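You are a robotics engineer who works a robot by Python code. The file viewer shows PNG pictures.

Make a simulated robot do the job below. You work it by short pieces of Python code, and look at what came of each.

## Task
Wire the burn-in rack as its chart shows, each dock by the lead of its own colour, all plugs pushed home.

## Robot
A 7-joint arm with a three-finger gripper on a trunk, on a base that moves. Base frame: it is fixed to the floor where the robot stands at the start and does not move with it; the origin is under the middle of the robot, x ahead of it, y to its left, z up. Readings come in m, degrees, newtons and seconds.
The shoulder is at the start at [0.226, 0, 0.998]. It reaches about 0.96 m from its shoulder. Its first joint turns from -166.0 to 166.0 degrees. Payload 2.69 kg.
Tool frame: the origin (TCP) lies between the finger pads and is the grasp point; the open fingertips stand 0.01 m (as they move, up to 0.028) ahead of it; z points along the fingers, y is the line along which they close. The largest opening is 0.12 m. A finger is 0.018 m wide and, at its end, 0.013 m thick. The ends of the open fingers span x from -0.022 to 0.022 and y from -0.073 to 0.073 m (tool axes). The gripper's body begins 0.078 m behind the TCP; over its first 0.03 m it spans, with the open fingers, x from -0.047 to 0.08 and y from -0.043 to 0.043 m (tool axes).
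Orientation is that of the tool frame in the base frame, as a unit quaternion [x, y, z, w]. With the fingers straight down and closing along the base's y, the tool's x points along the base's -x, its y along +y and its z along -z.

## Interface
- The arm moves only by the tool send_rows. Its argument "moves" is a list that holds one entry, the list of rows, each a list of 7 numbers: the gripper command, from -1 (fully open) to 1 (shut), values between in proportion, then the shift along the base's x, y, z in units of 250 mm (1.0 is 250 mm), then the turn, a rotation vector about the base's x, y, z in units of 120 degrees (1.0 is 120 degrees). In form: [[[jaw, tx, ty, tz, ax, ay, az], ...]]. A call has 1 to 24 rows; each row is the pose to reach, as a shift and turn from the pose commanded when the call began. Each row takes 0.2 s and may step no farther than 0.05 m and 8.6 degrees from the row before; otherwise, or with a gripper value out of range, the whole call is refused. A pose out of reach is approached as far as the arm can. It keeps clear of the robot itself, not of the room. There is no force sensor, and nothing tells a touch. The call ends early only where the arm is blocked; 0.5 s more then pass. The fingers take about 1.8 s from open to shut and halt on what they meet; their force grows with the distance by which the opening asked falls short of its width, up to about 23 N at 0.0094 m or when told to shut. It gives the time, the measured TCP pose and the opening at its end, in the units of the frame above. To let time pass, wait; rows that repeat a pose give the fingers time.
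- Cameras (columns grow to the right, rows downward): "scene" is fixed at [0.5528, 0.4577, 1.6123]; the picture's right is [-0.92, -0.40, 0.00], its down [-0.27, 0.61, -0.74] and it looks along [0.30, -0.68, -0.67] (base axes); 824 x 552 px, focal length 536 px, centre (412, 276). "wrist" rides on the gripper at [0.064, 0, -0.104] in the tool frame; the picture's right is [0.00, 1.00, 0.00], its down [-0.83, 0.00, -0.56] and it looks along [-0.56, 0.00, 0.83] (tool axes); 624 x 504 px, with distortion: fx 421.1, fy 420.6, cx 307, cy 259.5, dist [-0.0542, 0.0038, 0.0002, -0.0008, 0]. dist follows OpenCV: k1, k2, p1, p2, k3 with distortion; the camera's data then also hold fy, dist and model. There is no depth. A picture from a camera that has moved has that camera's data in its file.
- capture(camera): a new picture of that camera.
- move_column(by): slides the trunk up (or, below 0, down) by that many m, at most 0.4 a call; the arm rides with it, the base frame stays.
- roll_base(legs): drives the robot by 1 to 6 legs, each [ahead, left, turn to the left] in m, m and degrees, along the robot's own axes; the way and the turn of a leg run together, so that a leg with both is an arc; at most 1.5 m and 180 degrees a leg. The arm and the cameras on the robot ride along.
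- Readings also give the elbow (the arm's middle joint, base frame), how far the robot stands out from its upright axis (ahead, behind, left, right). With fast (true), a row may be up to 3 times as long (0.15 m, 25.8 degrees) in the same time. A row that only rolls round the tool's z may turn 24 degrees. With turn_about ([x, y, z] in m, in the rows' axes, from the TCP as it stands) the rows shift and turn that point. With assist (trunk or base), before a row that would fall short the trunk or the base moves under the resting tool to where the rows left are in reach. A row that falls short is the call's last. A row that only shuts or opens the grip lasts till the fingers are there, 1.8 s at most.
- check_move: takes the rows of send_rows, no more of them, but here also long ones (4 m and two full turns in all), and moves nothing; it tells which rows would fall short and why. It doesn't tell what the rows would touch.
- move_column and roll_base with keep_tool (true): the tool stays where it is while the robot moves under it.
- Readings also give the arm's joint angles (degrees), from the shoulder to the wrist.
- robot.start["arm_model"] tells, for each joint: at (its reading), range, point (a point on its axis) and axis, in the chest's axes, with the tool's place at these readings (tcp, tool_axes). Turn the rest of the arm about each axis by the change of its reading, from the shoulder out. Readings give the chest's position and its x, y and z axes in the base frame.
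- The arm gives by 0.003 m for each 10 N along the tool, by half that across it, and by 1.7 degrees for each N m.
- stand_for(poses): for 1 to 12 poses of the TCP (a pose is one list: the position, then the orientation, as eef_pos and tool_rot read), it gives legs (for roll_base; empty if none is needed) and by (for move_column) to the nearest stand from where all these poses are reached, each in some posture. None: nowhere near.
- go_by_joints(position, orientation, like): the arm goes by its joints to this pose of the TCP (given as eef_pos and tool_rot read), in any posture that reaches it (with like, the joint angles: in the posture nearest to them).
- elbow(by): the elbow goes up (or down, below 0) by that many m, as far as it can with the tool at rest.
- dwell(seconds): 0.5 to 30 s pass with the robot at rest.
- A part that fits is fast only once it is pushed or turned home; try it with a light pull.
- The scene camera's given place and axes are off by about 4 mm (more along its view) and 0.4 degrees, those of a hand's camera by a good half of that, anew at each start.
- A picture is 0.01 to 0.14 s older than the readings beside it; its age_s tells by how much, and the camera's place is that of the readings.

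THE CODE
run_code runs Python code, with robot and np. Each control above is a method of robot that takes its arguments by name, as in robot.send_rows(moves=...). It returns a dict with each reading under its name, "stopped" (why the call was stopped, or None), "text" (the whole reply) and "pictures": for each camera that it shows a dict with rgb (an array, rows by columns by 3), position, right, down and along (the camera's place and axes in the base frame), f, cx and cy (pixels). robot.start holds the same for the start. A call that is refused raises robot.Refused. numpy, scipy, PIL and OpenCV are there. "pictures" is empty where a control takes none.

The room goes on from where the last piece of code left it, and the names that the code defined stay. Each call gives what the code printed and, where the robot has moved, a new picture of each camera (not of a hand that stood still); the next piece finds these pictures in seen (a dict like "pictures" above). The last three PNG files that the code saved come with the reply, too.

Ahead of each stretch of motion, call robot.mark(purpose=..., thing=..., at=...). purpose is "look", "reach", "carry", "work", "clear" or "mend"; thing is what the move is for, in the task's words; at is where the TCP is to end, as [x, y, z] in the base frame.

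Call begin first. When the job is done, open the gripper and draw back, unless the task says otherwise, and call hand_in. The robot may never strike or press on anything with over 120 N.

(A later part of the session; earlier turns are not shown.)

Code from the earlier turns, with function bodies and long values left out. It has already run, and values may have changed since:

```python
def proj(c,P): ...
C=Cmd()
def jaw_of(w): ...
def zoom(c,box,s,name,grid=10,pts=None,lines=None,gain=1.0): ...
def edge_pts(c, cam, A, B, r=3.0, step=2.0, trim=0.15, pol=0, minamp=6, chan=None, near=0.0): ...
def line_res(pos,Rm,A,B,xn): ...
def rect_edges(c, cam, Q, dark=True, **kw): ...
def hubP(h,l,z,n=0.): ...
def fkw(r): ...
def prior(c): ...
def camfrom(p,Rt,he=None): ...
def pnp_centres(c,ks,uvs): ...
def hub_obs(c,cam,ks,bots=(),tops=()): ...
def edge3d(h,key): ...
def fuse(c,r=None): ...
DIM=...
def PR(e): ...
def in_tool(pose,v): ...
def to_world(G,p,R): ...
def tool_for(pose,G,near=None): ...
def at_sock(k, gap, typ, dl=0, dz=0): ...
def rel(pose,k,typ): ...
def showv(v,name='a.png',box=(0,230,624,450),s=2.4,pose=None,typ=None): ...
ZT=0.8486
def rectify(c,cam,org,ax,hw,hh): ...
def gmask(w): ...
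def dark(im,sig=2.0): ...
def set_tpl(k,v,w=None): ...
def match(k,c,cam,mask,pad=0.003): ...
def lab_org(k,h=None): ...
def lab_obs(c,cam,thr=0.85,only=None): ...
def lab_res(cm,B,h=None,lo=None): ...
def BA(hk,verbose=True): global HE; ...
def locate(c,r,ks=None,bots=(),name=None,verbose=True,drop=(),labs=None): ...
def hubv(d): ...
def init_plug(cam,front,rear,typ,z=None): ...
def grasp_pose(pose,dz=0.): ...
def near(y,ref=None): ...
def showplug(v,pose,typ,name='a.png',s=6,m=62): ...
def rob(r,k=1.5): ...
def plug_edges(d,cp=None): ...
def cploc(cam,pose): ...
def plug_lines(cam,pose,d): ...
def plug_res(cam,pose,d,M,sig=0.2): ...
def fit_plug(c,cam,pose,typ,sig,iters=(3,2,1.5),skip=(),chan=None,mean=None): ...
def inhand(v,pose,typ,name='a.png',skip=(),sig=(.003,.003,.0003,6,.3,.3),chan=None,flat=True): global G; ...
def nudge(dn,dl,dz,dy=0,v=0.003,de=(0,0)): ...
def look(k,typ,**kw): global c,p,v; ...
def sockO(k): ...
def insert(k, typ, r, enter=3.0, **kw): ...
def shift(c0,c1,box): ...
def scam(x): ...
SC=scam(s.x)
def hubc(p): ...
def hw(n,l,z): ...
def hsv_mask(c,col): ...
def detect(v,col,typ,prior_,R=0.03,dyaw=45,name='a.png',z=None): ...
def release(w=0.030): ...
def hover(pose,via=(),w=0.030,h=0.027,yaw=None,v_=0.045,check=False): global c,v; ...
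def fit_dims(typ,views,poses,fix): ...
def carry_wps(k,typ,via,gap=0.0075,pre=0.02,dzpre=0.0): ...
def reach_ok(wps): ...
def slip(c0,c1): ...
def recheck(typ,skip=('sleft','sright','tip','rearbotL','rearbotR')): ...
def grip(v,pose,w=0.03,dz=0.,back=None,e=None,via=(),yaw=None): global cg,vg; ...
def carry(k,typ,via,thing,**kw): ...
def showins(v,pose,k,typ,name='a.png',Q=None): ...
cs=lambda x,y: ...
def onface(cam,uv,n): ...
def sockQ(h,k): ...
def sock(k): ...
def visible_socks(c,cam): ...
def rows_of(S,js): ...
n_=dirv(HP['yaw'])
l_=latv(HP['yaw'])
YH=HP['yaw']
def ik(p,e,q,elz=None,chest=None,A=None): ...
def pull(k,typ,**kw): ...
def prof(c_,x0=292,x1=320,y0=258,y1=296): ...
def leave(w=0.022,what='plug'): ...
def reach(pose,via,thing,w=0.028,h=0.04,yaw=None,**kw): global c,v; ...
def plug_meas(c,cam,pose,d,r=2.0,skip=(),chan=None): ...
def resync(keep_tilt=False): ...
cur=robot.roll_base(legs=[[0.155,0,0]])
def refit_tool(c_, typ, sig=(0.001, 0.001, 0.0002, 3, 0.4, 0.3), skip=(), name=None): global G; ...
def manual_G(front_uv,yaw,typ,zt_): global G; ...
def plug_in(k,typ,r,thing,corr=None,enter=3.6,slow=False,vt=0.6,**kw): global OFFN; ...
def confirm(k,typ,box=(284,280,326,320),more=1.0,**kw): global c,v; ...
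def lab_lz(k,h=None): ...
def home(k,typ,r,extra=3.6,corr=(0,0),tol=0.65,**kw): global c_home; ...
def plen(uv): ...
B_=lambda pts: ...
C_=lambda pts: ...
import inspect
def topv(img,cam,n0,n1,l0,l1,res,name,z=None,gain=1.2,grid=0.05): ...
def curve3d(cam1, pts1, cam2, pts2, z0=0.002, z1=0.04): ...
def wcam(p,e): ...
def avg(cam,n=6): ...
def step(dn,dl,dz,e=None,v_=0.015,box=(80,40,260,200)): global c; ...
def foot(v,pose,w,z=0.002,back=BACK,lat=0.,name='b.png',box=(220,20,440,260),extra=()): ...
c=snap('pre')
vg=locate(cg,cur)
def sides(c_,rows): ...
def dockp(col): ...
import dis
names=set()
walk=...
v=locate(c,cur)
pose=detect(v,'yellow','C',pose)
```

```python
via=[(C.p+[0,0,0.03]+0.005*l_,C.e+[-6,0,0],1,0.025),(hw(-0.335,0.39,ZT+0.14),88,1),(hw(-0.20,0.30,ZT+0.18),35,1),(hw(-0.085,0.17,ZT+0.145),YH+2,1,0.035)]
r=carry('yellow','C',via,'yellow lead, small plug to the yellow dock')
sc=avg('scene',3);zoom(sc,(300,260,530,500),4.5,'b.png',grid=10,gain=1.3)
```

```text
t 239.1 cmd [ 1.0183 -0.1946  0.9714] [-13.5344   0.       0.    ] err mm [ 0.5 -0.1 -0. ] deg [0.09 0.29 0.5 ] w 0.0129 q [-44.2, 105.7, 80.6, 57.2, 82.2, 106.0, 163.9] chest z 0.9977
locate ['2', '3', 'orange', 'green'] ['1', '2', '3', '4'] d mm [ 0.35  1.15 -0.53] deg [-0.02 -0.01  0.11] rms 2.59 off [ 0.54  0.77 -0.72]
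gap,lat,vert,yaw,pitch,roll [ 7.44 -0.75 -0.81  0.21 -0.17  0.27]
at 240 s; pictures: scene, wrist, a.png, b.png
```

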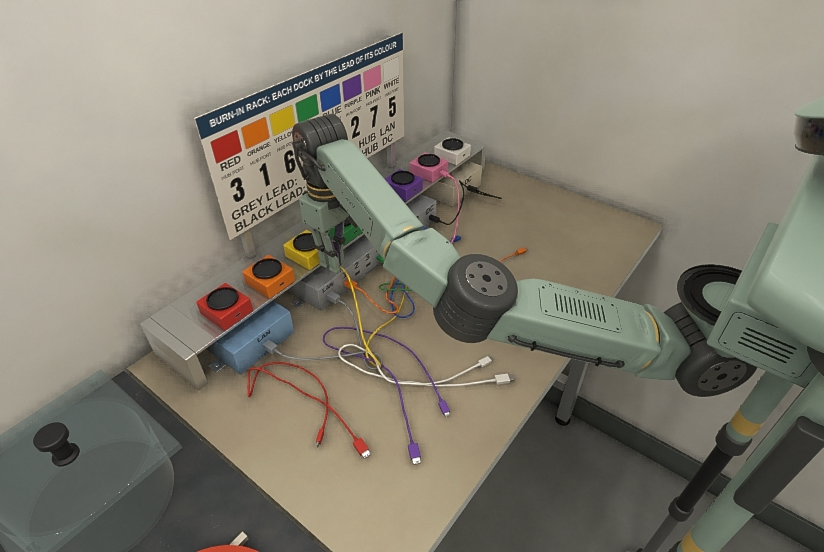

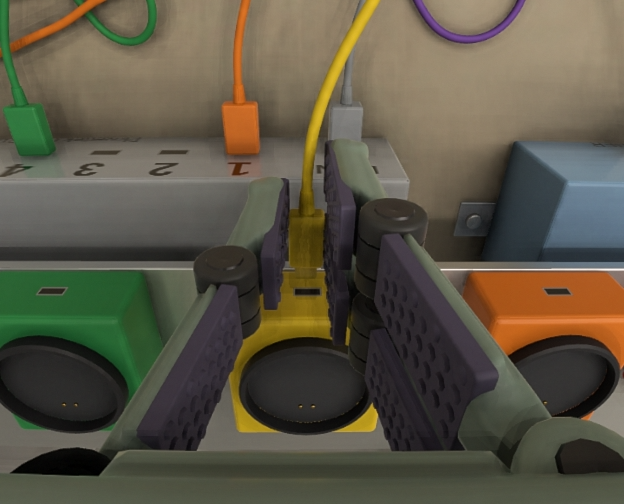

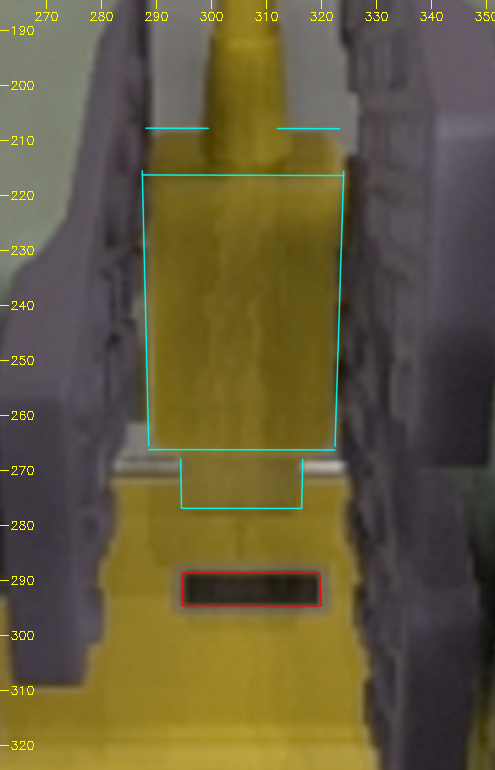

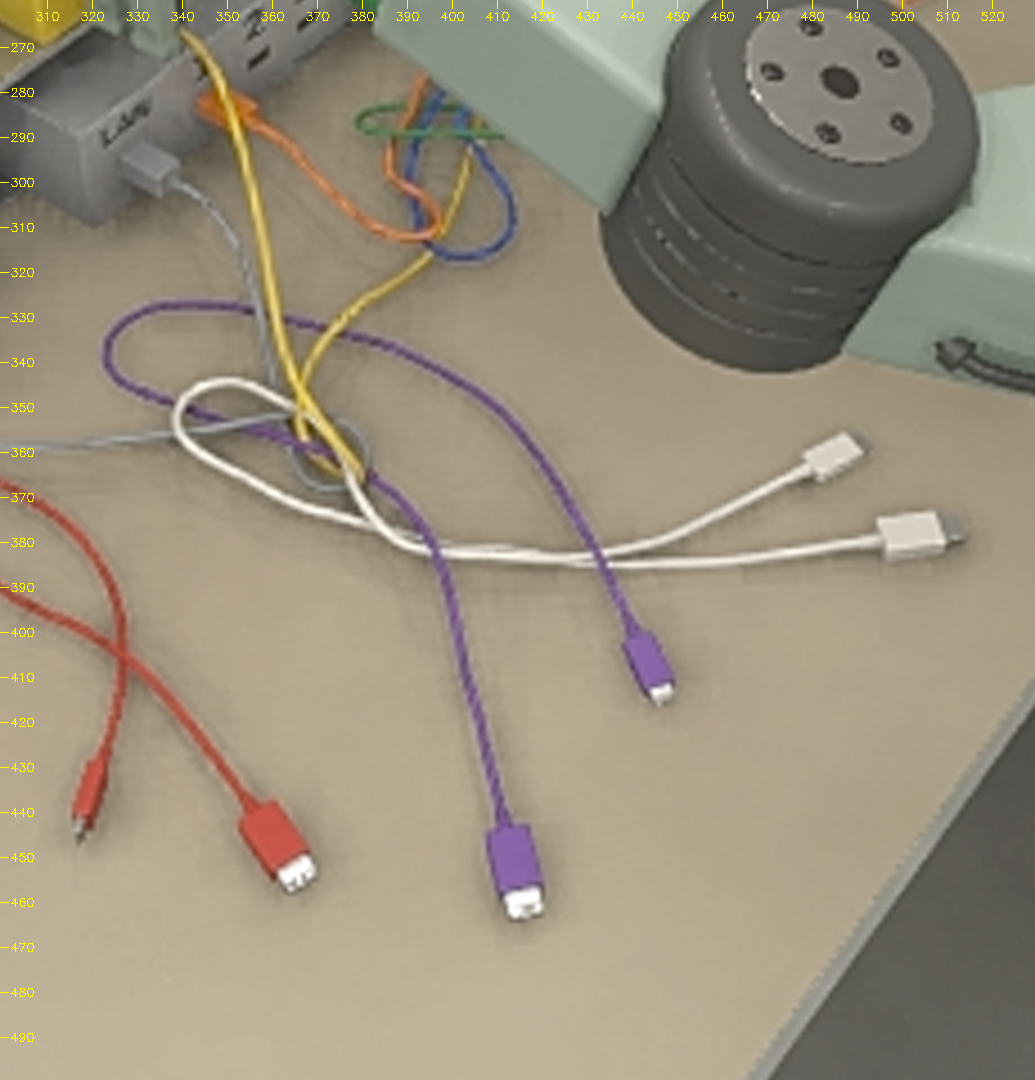

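```python
robot.mark(purpose='work',thing='yellow lead, small plug into the yellow dock',at=[float(x) for x in C.p+0.0135*n_])
nudge(5.0,0.7,1.0)
r=look('yellow','C',drop=[('yellow',i) for i in range(4)])
```

```text
t 240.6 cmd [ 1.0233 -0.1951  0.9724] [-13.5344   0.       0.    ] err mm [1.5 1.3 0.3] deg [-0.36  0.37  0.74] w 0.0129 q [-43.1, 105.8, 81.0, 55.0, 82.6, 106.1, 165.5] chest z 0.9977
locate ['2', '3', 'orange', 'green'] ['1', '2', '3', '4'] d mm [-0.17  0.12  0.17] deg [-0.14  0.02  0.11] rms 2.07 off [ 0.82  1.   -0.57]
gap,lat,vert,yaw,pitch,roll [ 2.12  0.    0.39 -0.25 -0.08  0.39]
at 241 s; pictures: scene, wrist, a.png
```

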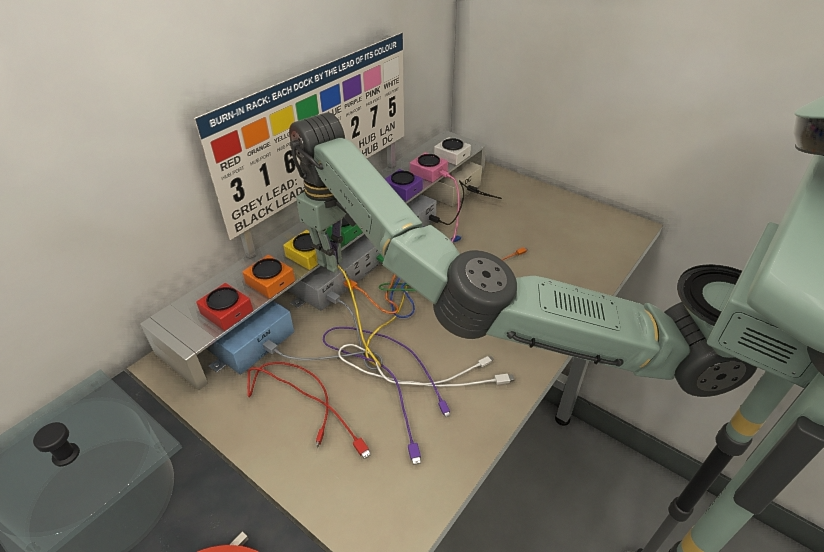

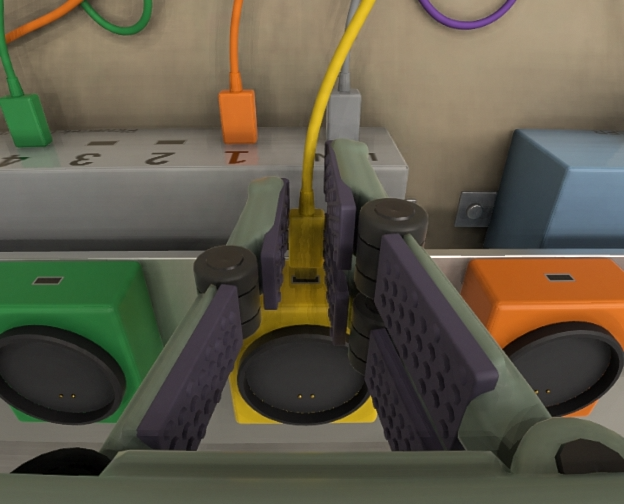

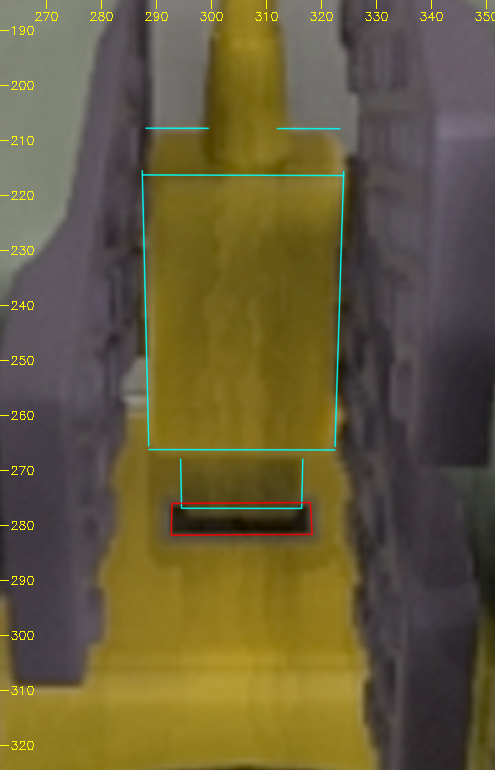

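```python
r=plug_in('yellow','C',r,None,corr=(0.0,r[2]-0.45),enter=3.3,slow=True)
```

```text
t 241.7 cmd [ 1.029  -0.1965  0.9725] [-13.3591   0.       0.    ] err mm [-1.   2.1 -0.6] deg [ 0.03 -0.08  0.68] w 0.0129 q [-41.9, 105.9, 81.4, 52.9, 82.8, 106.6, 166.0] chest z 0.9983
locate ['2', '3', 'orange', 'green'] ['1', '2', '3', '4'] d mm [-0.41 -0.45 -0.05] deg [-0.06  0.03  0.04] rms 2.1 off [-2.03  0.89 -0.33]
gap,lat,vert,yaw,pitch,roll [-0.63  0.15  0.44  0.25 -0.56  0.4 ]
DID NOT ENTER
at 242 s; pictures: scene, wrist, a.png
```

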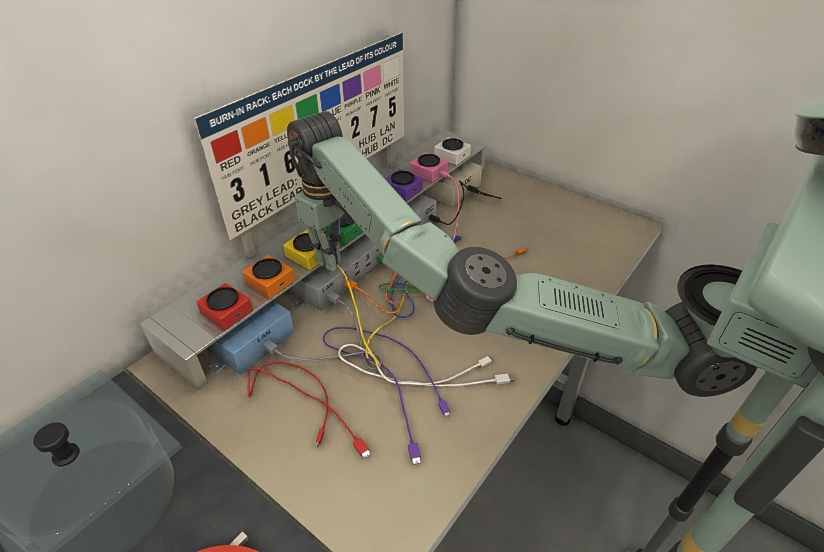

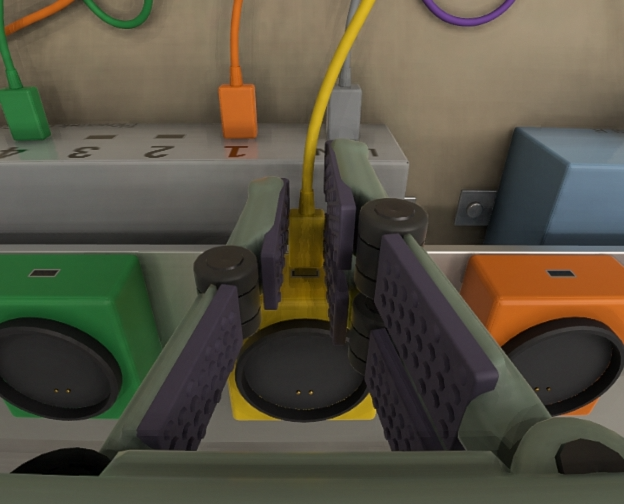

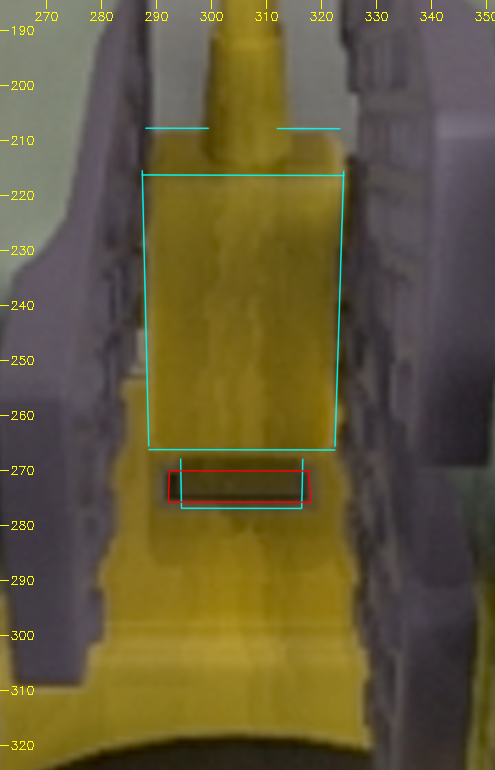

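```python
ca=avg('wrist',6);zoom(ca,(280,250,335,295),16,'b.png',grid=5,gain=1.8)
```

```text
at 242 s; pictures: b.png
```

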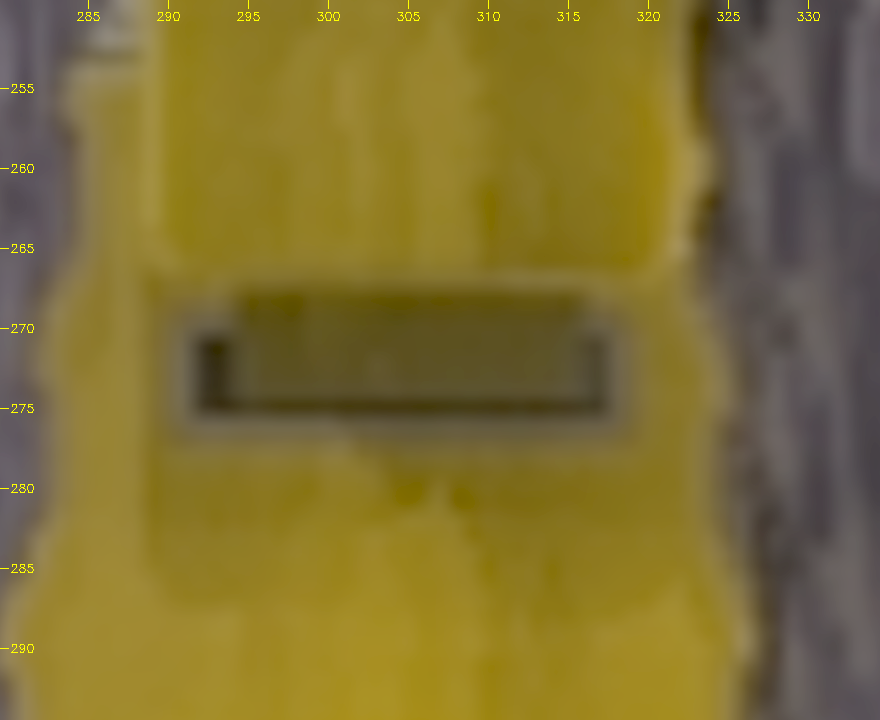

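```python
dr=[('yellow',i) for i in range(4)]
nudge(1.0,-0.3,0);r=look('yellow','C',drop=dr)
if r[0]<-1.3: r=home('yellow','C',r,drop=dr)
```

```text
t 242.2 cmd [ 1.0299 -0.197   0.9725] [-13.3591   0.       0.    ] err mm [-1.   1.4  0. ] deg [ 0.04 -0.42  0.64] w 0.0129 q [-41.5, 105.9, 81.5, 52.2, 82.8, 106.7, 166.4] chest z 0.9984
locate ['2', '3', 'orange', 'green'] ['1', '2', '3', '4'] d mm [-0.64  0.06 -0.25] deg [-0.08 -0.08  0.08] rms 2.31 off [-2.24  1.27 -0.26]
gap,lat,vert,yaw,pitch,roll [-1.31  0.25  0.4   0.29 -0.79  0.37]
t 242.9 cmd [ 1.0348 -0.1982  0.9725] [-13.3591   0.       0.    ] err mm [-3.   1.1  0.1] deg [-0.08 -0.51  0.4 ] w 0.0129 q [-40.3, 105.9, 81.8, 50.0, 83.0, 106.9, 167.5] chest z 0.9984
locate ['orange', 'green'] ['1', '2', '3', '4'] d mm [ 0.33  0.98 -0.32] deg [-0.01  0.    0.09] rms 2.11 off [-3.22  1.44 -0.05]
gap,lat,vert,yaw,pitch,roll [-5.35  0.27  0.51  0.18 -0.97  0.18]
press 27 N; shoulder gap 0.46
t 243.6 cmd [ 1.0299 -0.197   0.9725] [-13.3591   0.       0.    ] err mm [ 1.5 -0.1 -0.4] deg [0.03 0.4  0.51] w 0.0129 q [-41.5, 105.9, 81.4, 52.3, 83.0, 106.0, 166.3] chest z 0.999
locate ['2', '3', 'orange', 'green'] ['1', '2', '3'] d mm [ 0.09  0.36 -0.33] deg [-0.    0.09  0.04] rms 2.14 off [ 1.47  1.4  -0.49]
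gap,lat,vert,yaw,pitch,roll [-5.38  0.3   0.5   0.25 -0.15  0.27]
pull 4 N; shoulder gap 0.44
at 244 s; pictures: scene, wrist, a.png
```

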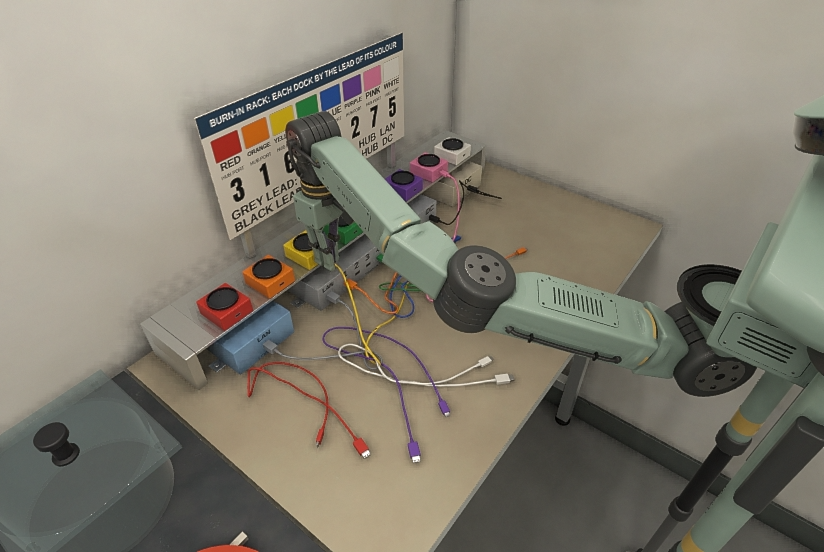

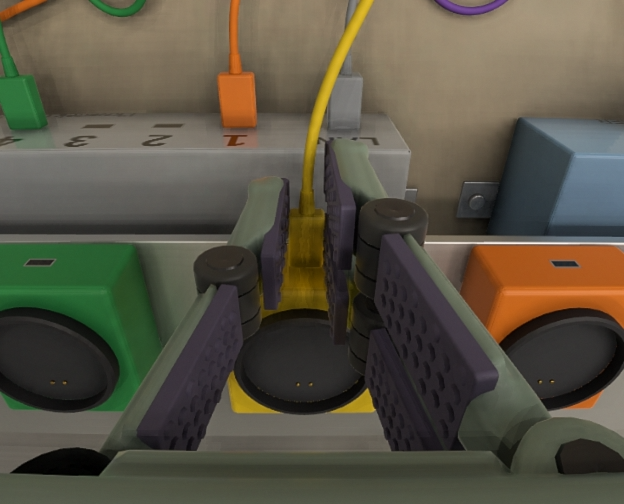

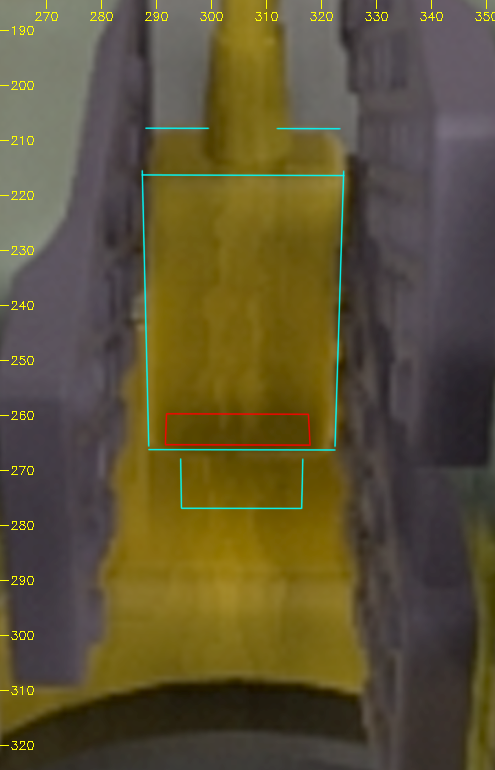

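```python
pose=init_plug(SC,(415.5,457),(412.3,443),'A');print(pose,hubc(pose))
w0=leave(0.022,'yellow lead, small plug');j=jaw_of(0.028)
reach(pose,[w0,(hw(-0.07,0.17,ZT+0.17),0,j),(hw(-0.25,0.27,ZT+0.13),100,j)],'purple lead, big plug',w=0.028,h=0.035,yaw=pose[3])
pose=detect(v,'purple','A',pose)
```

```text
[  0.7351   0.0645   0.8528 125.8474   0.       0.    ] [-0.3439  0.3337 -0.0212]
t 248.8 cmd [0.7485 0.0433 0.9122] [125.8474   0.       0.    ] err mm [ 1.   1.8 -1.3] deg [-0.11  0.3   0.67] w 0.0277 q [-106.6, 108.4, 79.7, 110.8, 68.6, 93.2, 33.8] chest z 0.9989
locate [] [] d mm [0. 0. 0.] deg [0. 0. 0.] rms 0.0 off [ 0.26  2.3  -0.36]
detect purple A score 0.37 [  0.745    0.0505   0.8528 125.7854   0.021    0.0065] fit 2.54 hub [-0.331   0.3224]
at 249 s; pictures: scene, wrist, a.png
```

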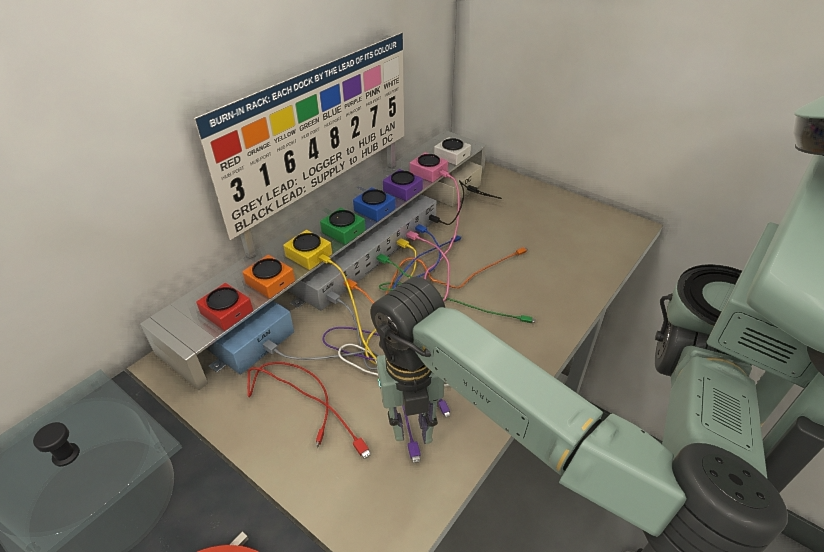

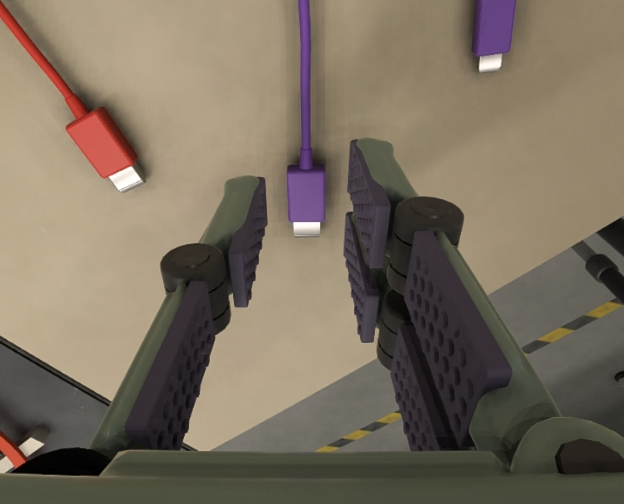

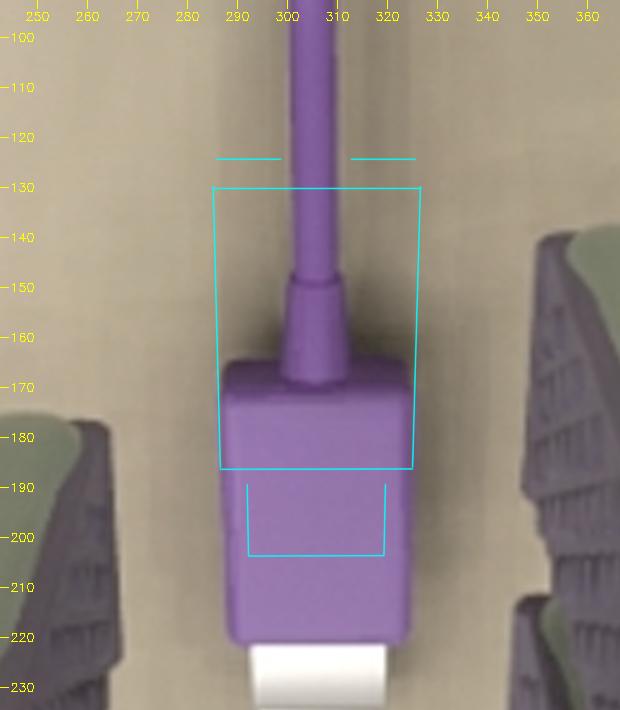

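```python
def detect2(v,front,rear,typ,name='a.png',z=None):
    p0=init_plug(v['cam'],front,rear,typ,z=z)
    p,e=fit_plug(v['c'],v['cam'],p0,typ,[.002,.002,.0002,4,.3,.3],iters=(3.5,2,1.5))
    print('fit',round(e,2),p,'hub',hubc(p)[:2])
    if name: showplug(v,p,typ,name,s=5)
    return p
pose=detect2(v,(306.3,221.3),(305.8,170.5),'A')
```

```text
fit 1.88 [  0.7352   0.0638   0.8526 127.1827  -0.1732   0.0286] hub [-0.3437  0.3331]
at 249 s; pictures: a.png
```

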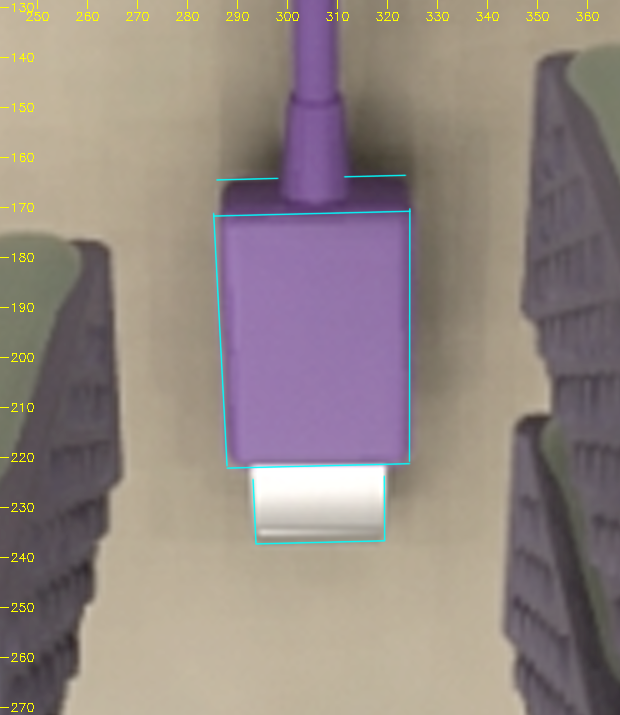

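```python
pose[3]=126.3
grip(v,pose,0.028,dz=-0.0004);ph=inhand(vg,pose,'A','b.png')
```

```text
t 250.7 cmd [0.7487 0.0424 0.877 ] [126.3   0.    0. ] err mm [2.9 2.1 1.4] deg [-0.05  0.1   0.31] w 0.016 q [-106.6, 107.1, 83.5, 113.1, 71.6, 89.4, 32.3] chest z 0.9991
locate [] [] d mm [0. 0. 0.] deg [0. 0. 0.] rms 0.0 off [2.03 2.63 1.24]
in hand [-23.56  -0.16  25.35] ypr [ 0.31 -0.34 -0.41] z 0.0043 fit 1.73
at 251 s; pictures: scene, wrist, b.png
```

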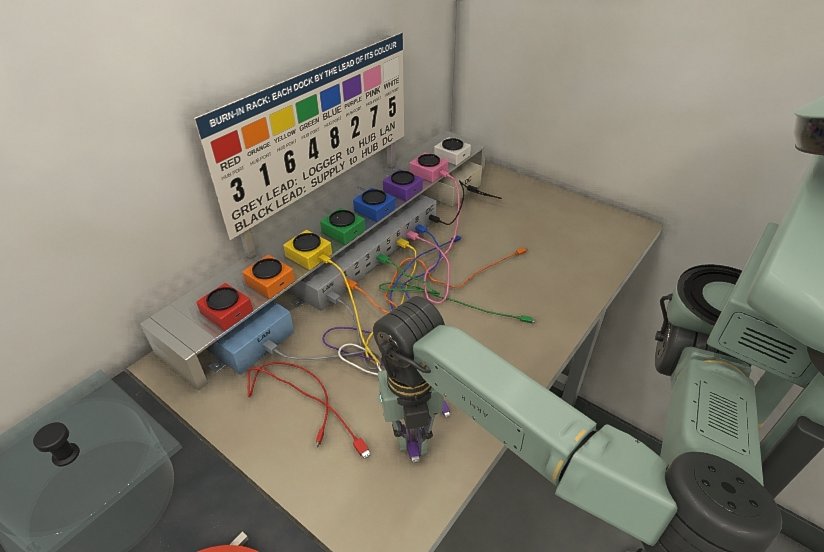

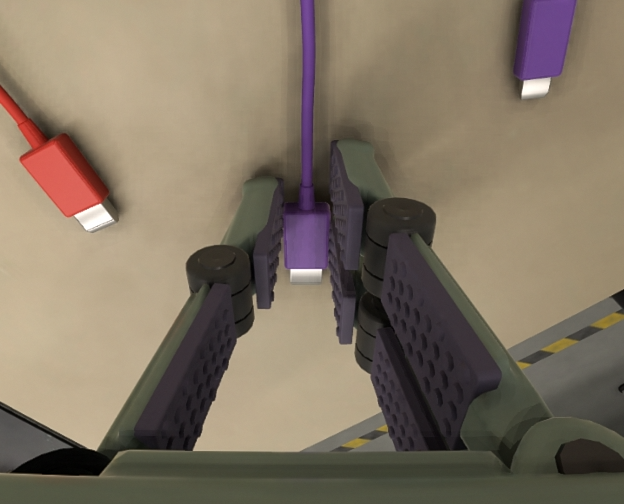

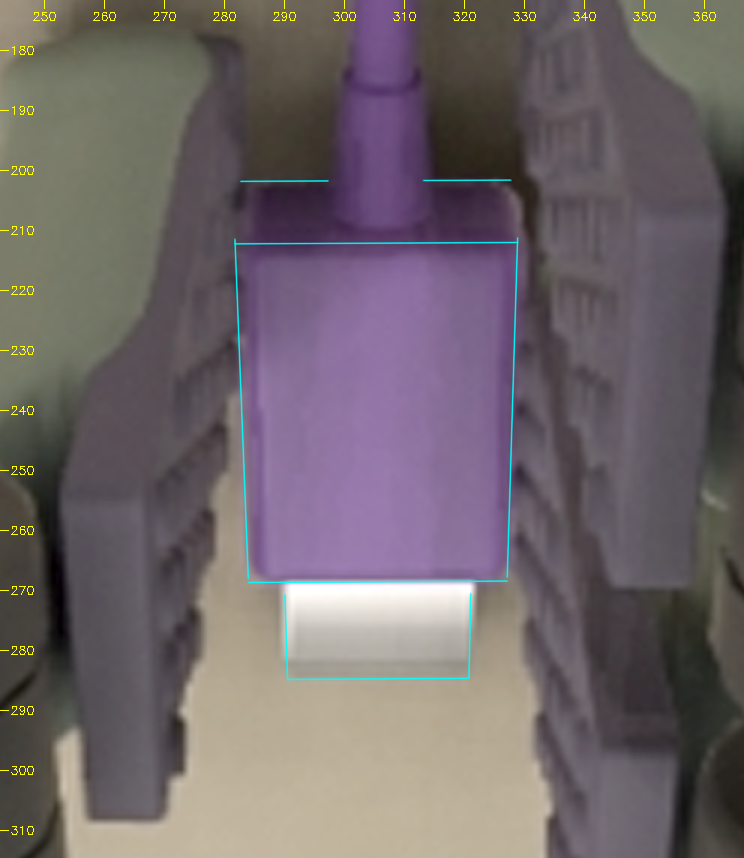

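```python
via=[(C.p+[0,0,0.03],C.e+[-8,0,0],1,0.025),(hw(-0.265,0.255,ZT+0.145),75,1),(hw(-0.18,0.14,ZT+0.135),15,1),(hw(-0.075,0.085,ZT+0.10),YH,1,0.035)]
r=carry('2','A',via,'purple lead, big plug to hub port 2',pre=0.006,dzpre=0.012)
sc=avg('scene',3);zoom(sc,(300,260,530,500),4.5,'b.png',grid=10,gain=1.3)
```

```text
t 255.5 cmd [ 0.9714 -0.2503  0.8992] [-13.9351   0.       0.    ] err mm [ 0.6  0.7 -1.2] deg [0.15 0.4  0.51] w 0.016 q [-49.1, 101.8, 83.7, 78.0, 80.3, 98.4, 149.6] chest z 0.9985
locate ['2', '5'] ['2', '4', '5', 'LAN'] d mm [-0.43  0.28  0.32] deg [-0.01 -0.   -0.08] rms 0.9 off [0.81 1.42 0.24]
gap,lat,vert,yaw,pitch,roll [ 7.06 -0.25  0.28  0.08  0.07  0.09]
at 256 s; pictures: scene, wrist, a.png, b.png
```

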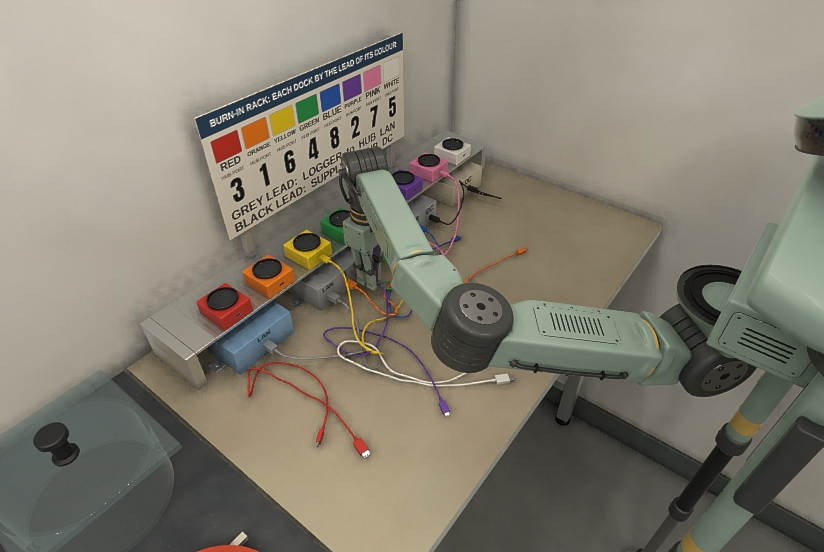

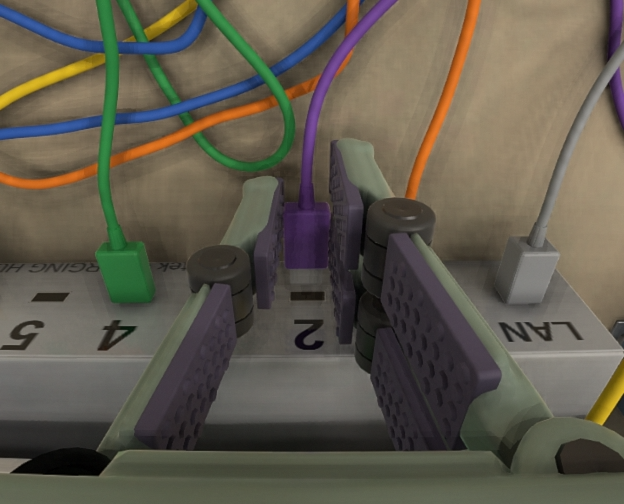

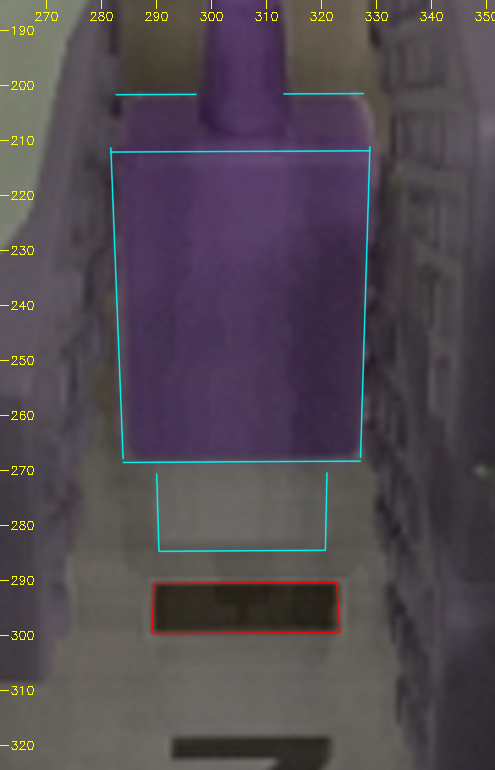

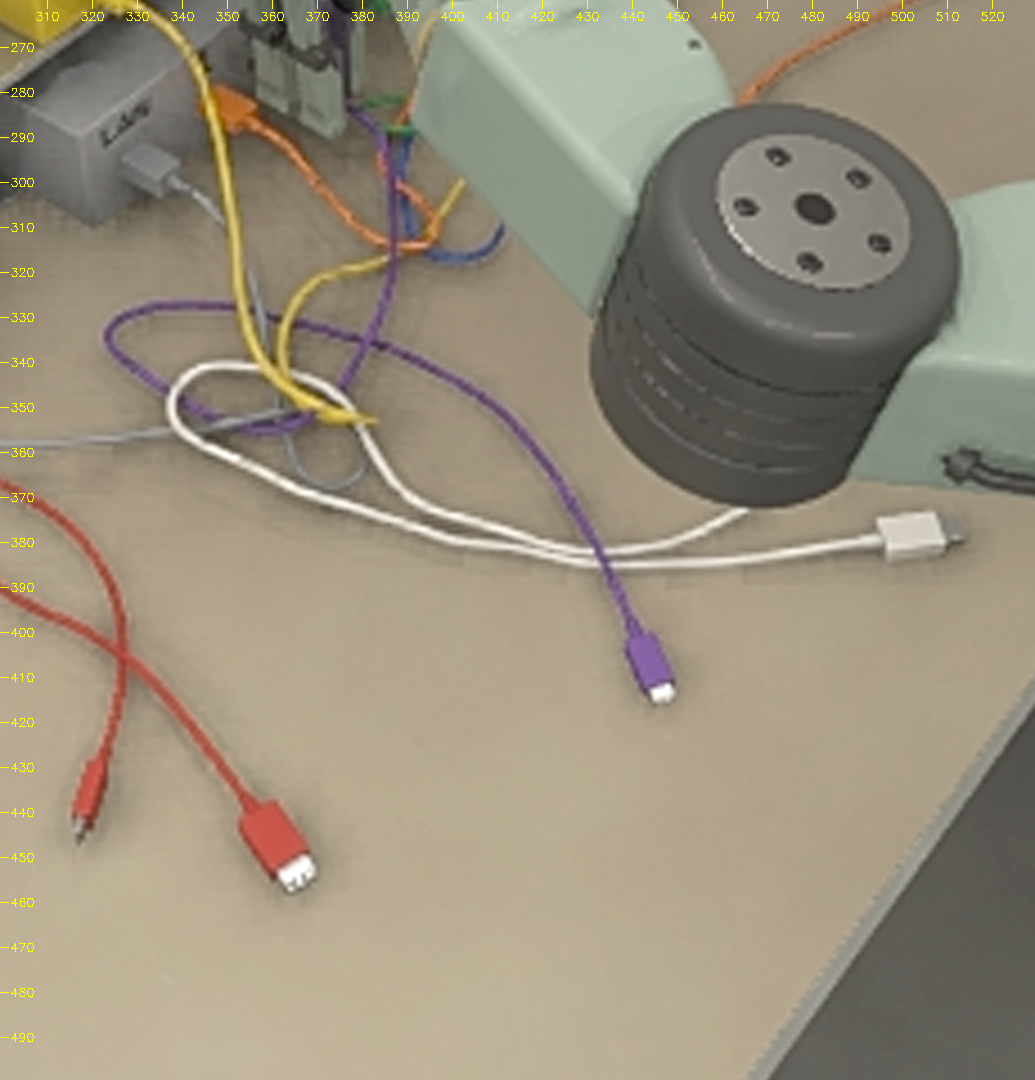

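```python
r=plug_in('2','A',r,'purple lead, big plug into hub port 2',corr=(-0.05,r[2]-0.25),enter=3.3)
```

```text
t 256.9 cmd [ 0.9822 -0.2529  0.8992] [-13.9893   0.       0.    ] err mm [-1.   3.1 -0.4] deg [0.09 0.06 0.47] w 0.016 q [-47.4, 101.7, 84.2, 74.9, 80.5, 98.7, 150.9] chest z 0.9974
locate ['5'] ['2', '4', '5', 'LAN'] d mm [-0.3  -0.55 -0.19] deg [-0.02 -0.02  0.03] rms 0.68 off [-1.25  1.7  -0.37]
gap,lat,vert,yaw,pitch,roll [-1.9   0.06 -0.53  0.07 -0.25  0.04]
DID NOT ENTER
at 257 s; pictures: scene, wrist, a.png
```

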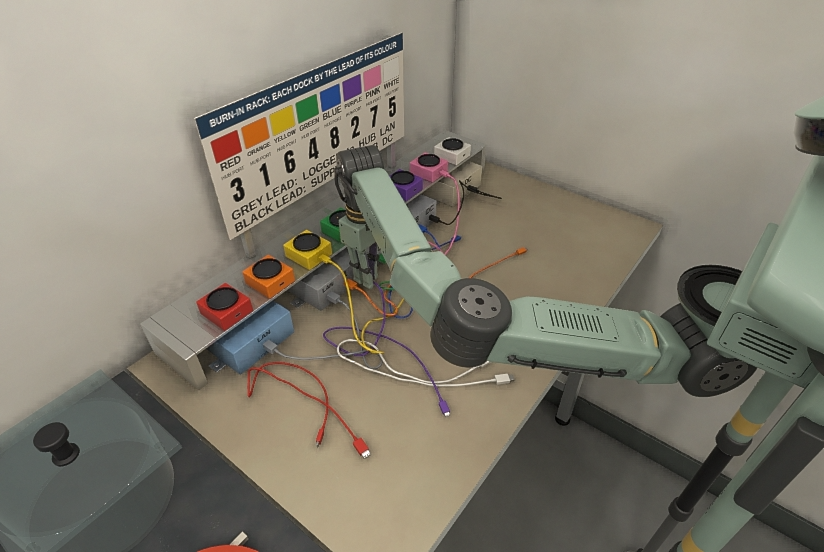

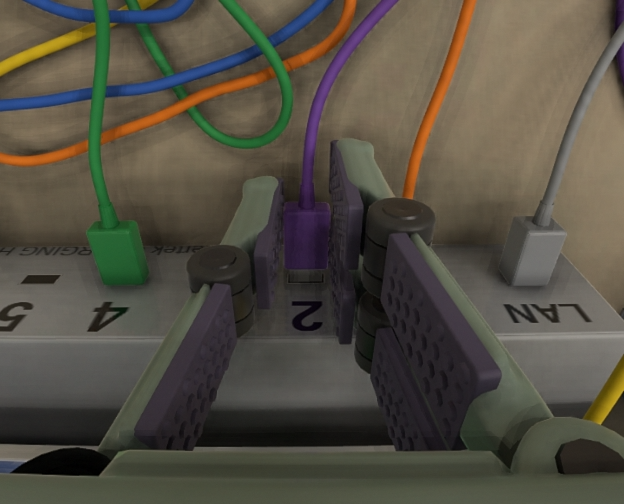

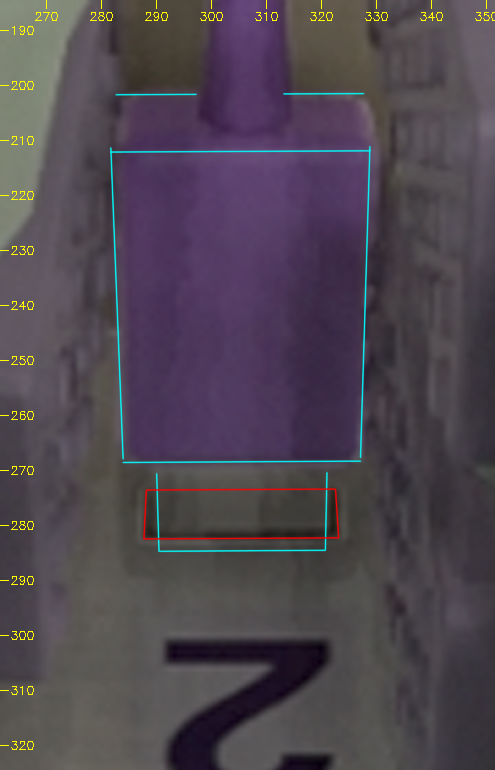

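```python
dr=[('2',i) for i in range(4)]
r=home('2','A',r,corr=(0,-0.7),drop=dr)
```

```text
t 258.1 cmd [ 0.9905 -0.2549  0.8999] [-13.9893   0.       0.    ] err mm [-2.9  1.6 -0.8] deg [ 0.1  -0.52  0.51] w 0.016 q [-45.9, 101.8, 84.6, 72.4, 80.5, 99.3, 152.0] chest z 0.9974
locate ['5'] ['2', '4', 'LAN'] d mm [0.1  0.22 0.04] deg [-0.02 -0.02  0.09] rms 0.88 off [-3.37  1.65 -0.72]
gap,lat,vert,yaw,pitch,roll [-8.07  0.08 -0.51  0.13 -0.83  0.1 ]
press 24 N; shoulder gap 0.9
NOT HOME
at 258 s; pictures: scene, wrist, a.png
```

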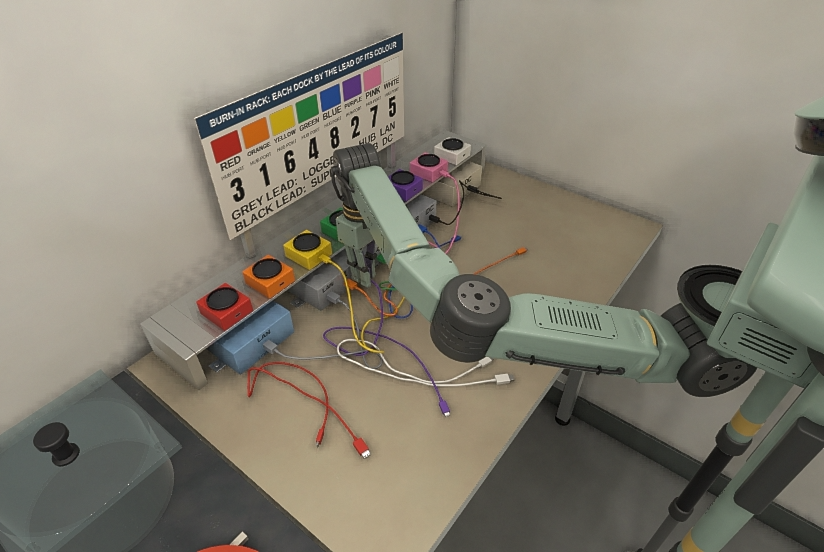

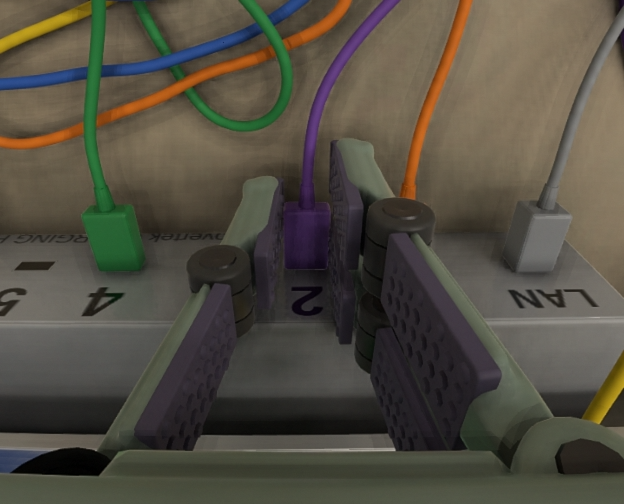

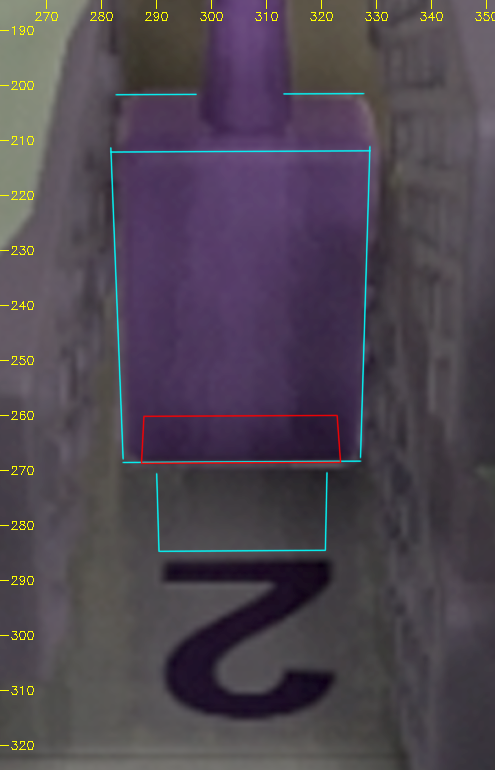

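```python
r=confirm('2','A')
```

```text
t 258.4 cmd [ 0.9915 -0.2551  0.8999] [-13.9893   0.       0.    ] err mm [-3.9  1.8 -0.8] deg [ 0.1  -0.52  0.51] w 0.016 q [-45.8, 101.8, 84.6, 72.3, 80.5, 99.4, 152.1] chest z 0.9975
locate ['5'] ['2', '4', 'LAN'] d mm [ 0.19  0.27 -0.04] deg [-0.05 -0.01  0.1 ] rms 0.68 off [-4.27  1.62 -0.65]
t 259.2 cmd [ 0.9862 -0.2538  0.8999] [-13.9893   0.       0.    ] err mm [ 1.1  0.5 -1.1] deg [0.09 0.16 0.6 ] w 0.016 q [-46.5, 101.8, 84.5, 73.5, 80.8, 98.7, 151.5] chest z 0.9974
locate ['5'] ['2', '4', 'LAN'] d mm [ 0.29  0.17 -0.19] deg [-0.09 -0.01  0.13] rms 0.68 off [ 0.99  1.61 -1.06]
gap,lat,vert,yaw,pitch,roll [-8.25  0.06 -0.47  0.17 -0.14  0.1 ]
pull 5 N; shoulder gap 0.69
face shift px: pressed [-0.03 -0.26] pulled [0.09 0.29]
at 259 s; pictures: scene, wrist, a.png
```

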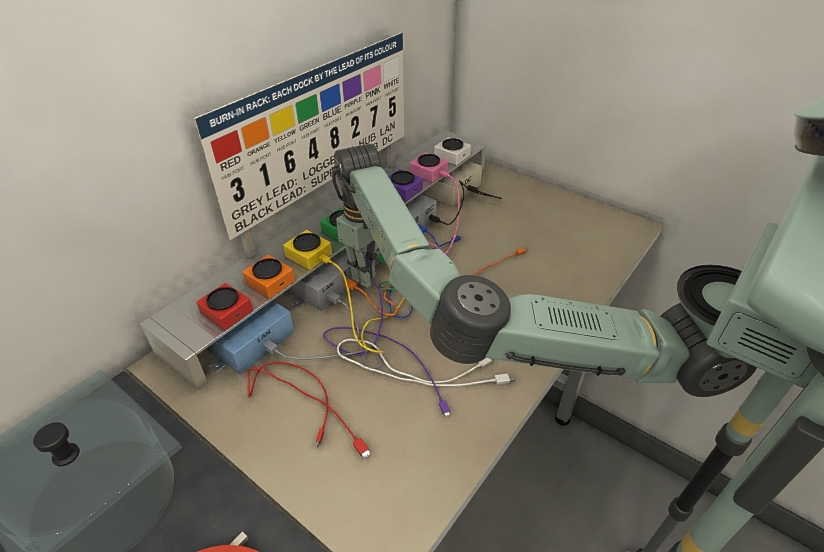

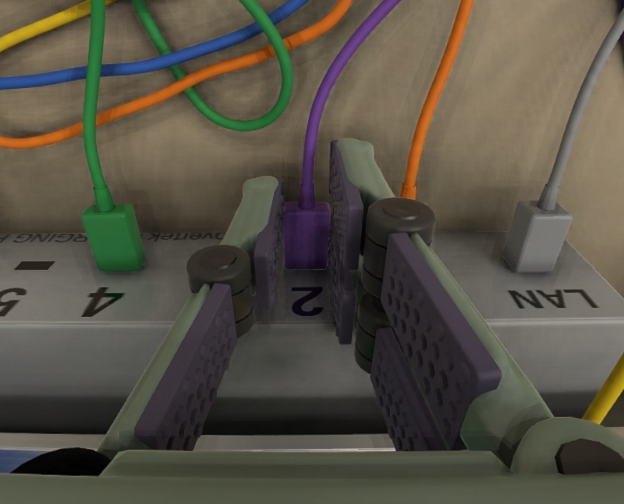

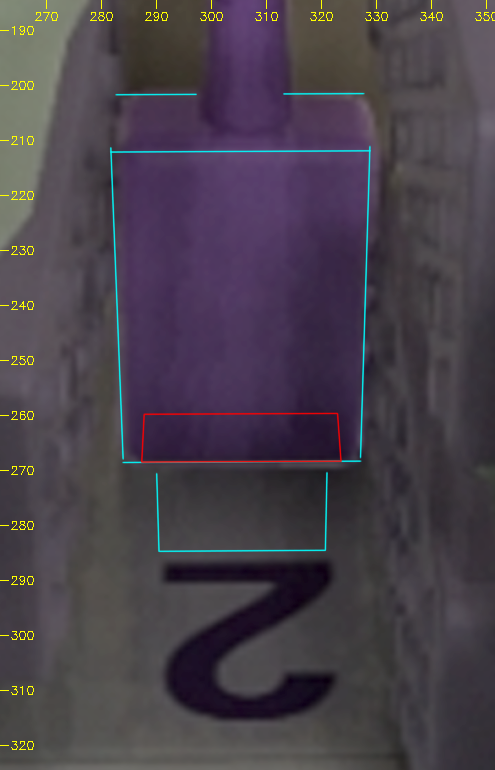

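```python
w0=leave(0.022,'purple lead, big plug')
ca=avg('wrist',6)
def edgey(c_,x0,x1,y0,y1,ch):
    im=c_['rgb'].astype(float);a=ch(im)[y0:y1,x0:x1].mean(1);g=np.abs(np.gradient(a));k=g[2:-2].argmax()+2;w=g[k-2:k+3];return y0+(w*np.arange(k-2,k+3)).sum()/w.sum()
print('green',edgey(ca,105,135,260,280,lambda i:i[...,1]-i[...,0]),'purple',edgey(ca,292,320,260,280,lambda i:i[...,2]-i[...,1]))
print('rear: green',edgey(ca,115,128,196,214,lambda i:i[...,1]-i[...,0]),'purple',edgey(ca,317,326,194,210,lambda i:i[...,2]-i[...,1]))
v=locate(ca,cur)
for k in ('4','2'):
    s_=at_sock(k,-DIM['A']['sl'],'A');fr=s_[:3]+[0,0,DIM['A']['H']/2];re=s_[:3]-DIM['A']['L']*n_-[0,0,DIM['A']['H']/2]
    print(k,np.round(proj(v['cam'],np.array([fr,re])),2))
zoom(ca,(60,180,600,330),2.2,'b.png',grid=20,gain=1.6)
```

```text
green 268.7164862614488 purple 267.2502210433245
rear: green 202.91307879772543 purple 200.77450980392157
locate ['5'] ['2', '4', '5', 'LAN'] d mm [ 0.24 -0.09  0.21] deg [-0.06 -0.03  0.1 ] rms 1.05 off [0.68 1.49 0.2 ]
4 [[120.74 269.47]
 [112.92 202.93]]
2 [[305.83 268.77]
 [305.64 201.7 ]]
at 260 s; pictures: scene, wrist, b.png
```

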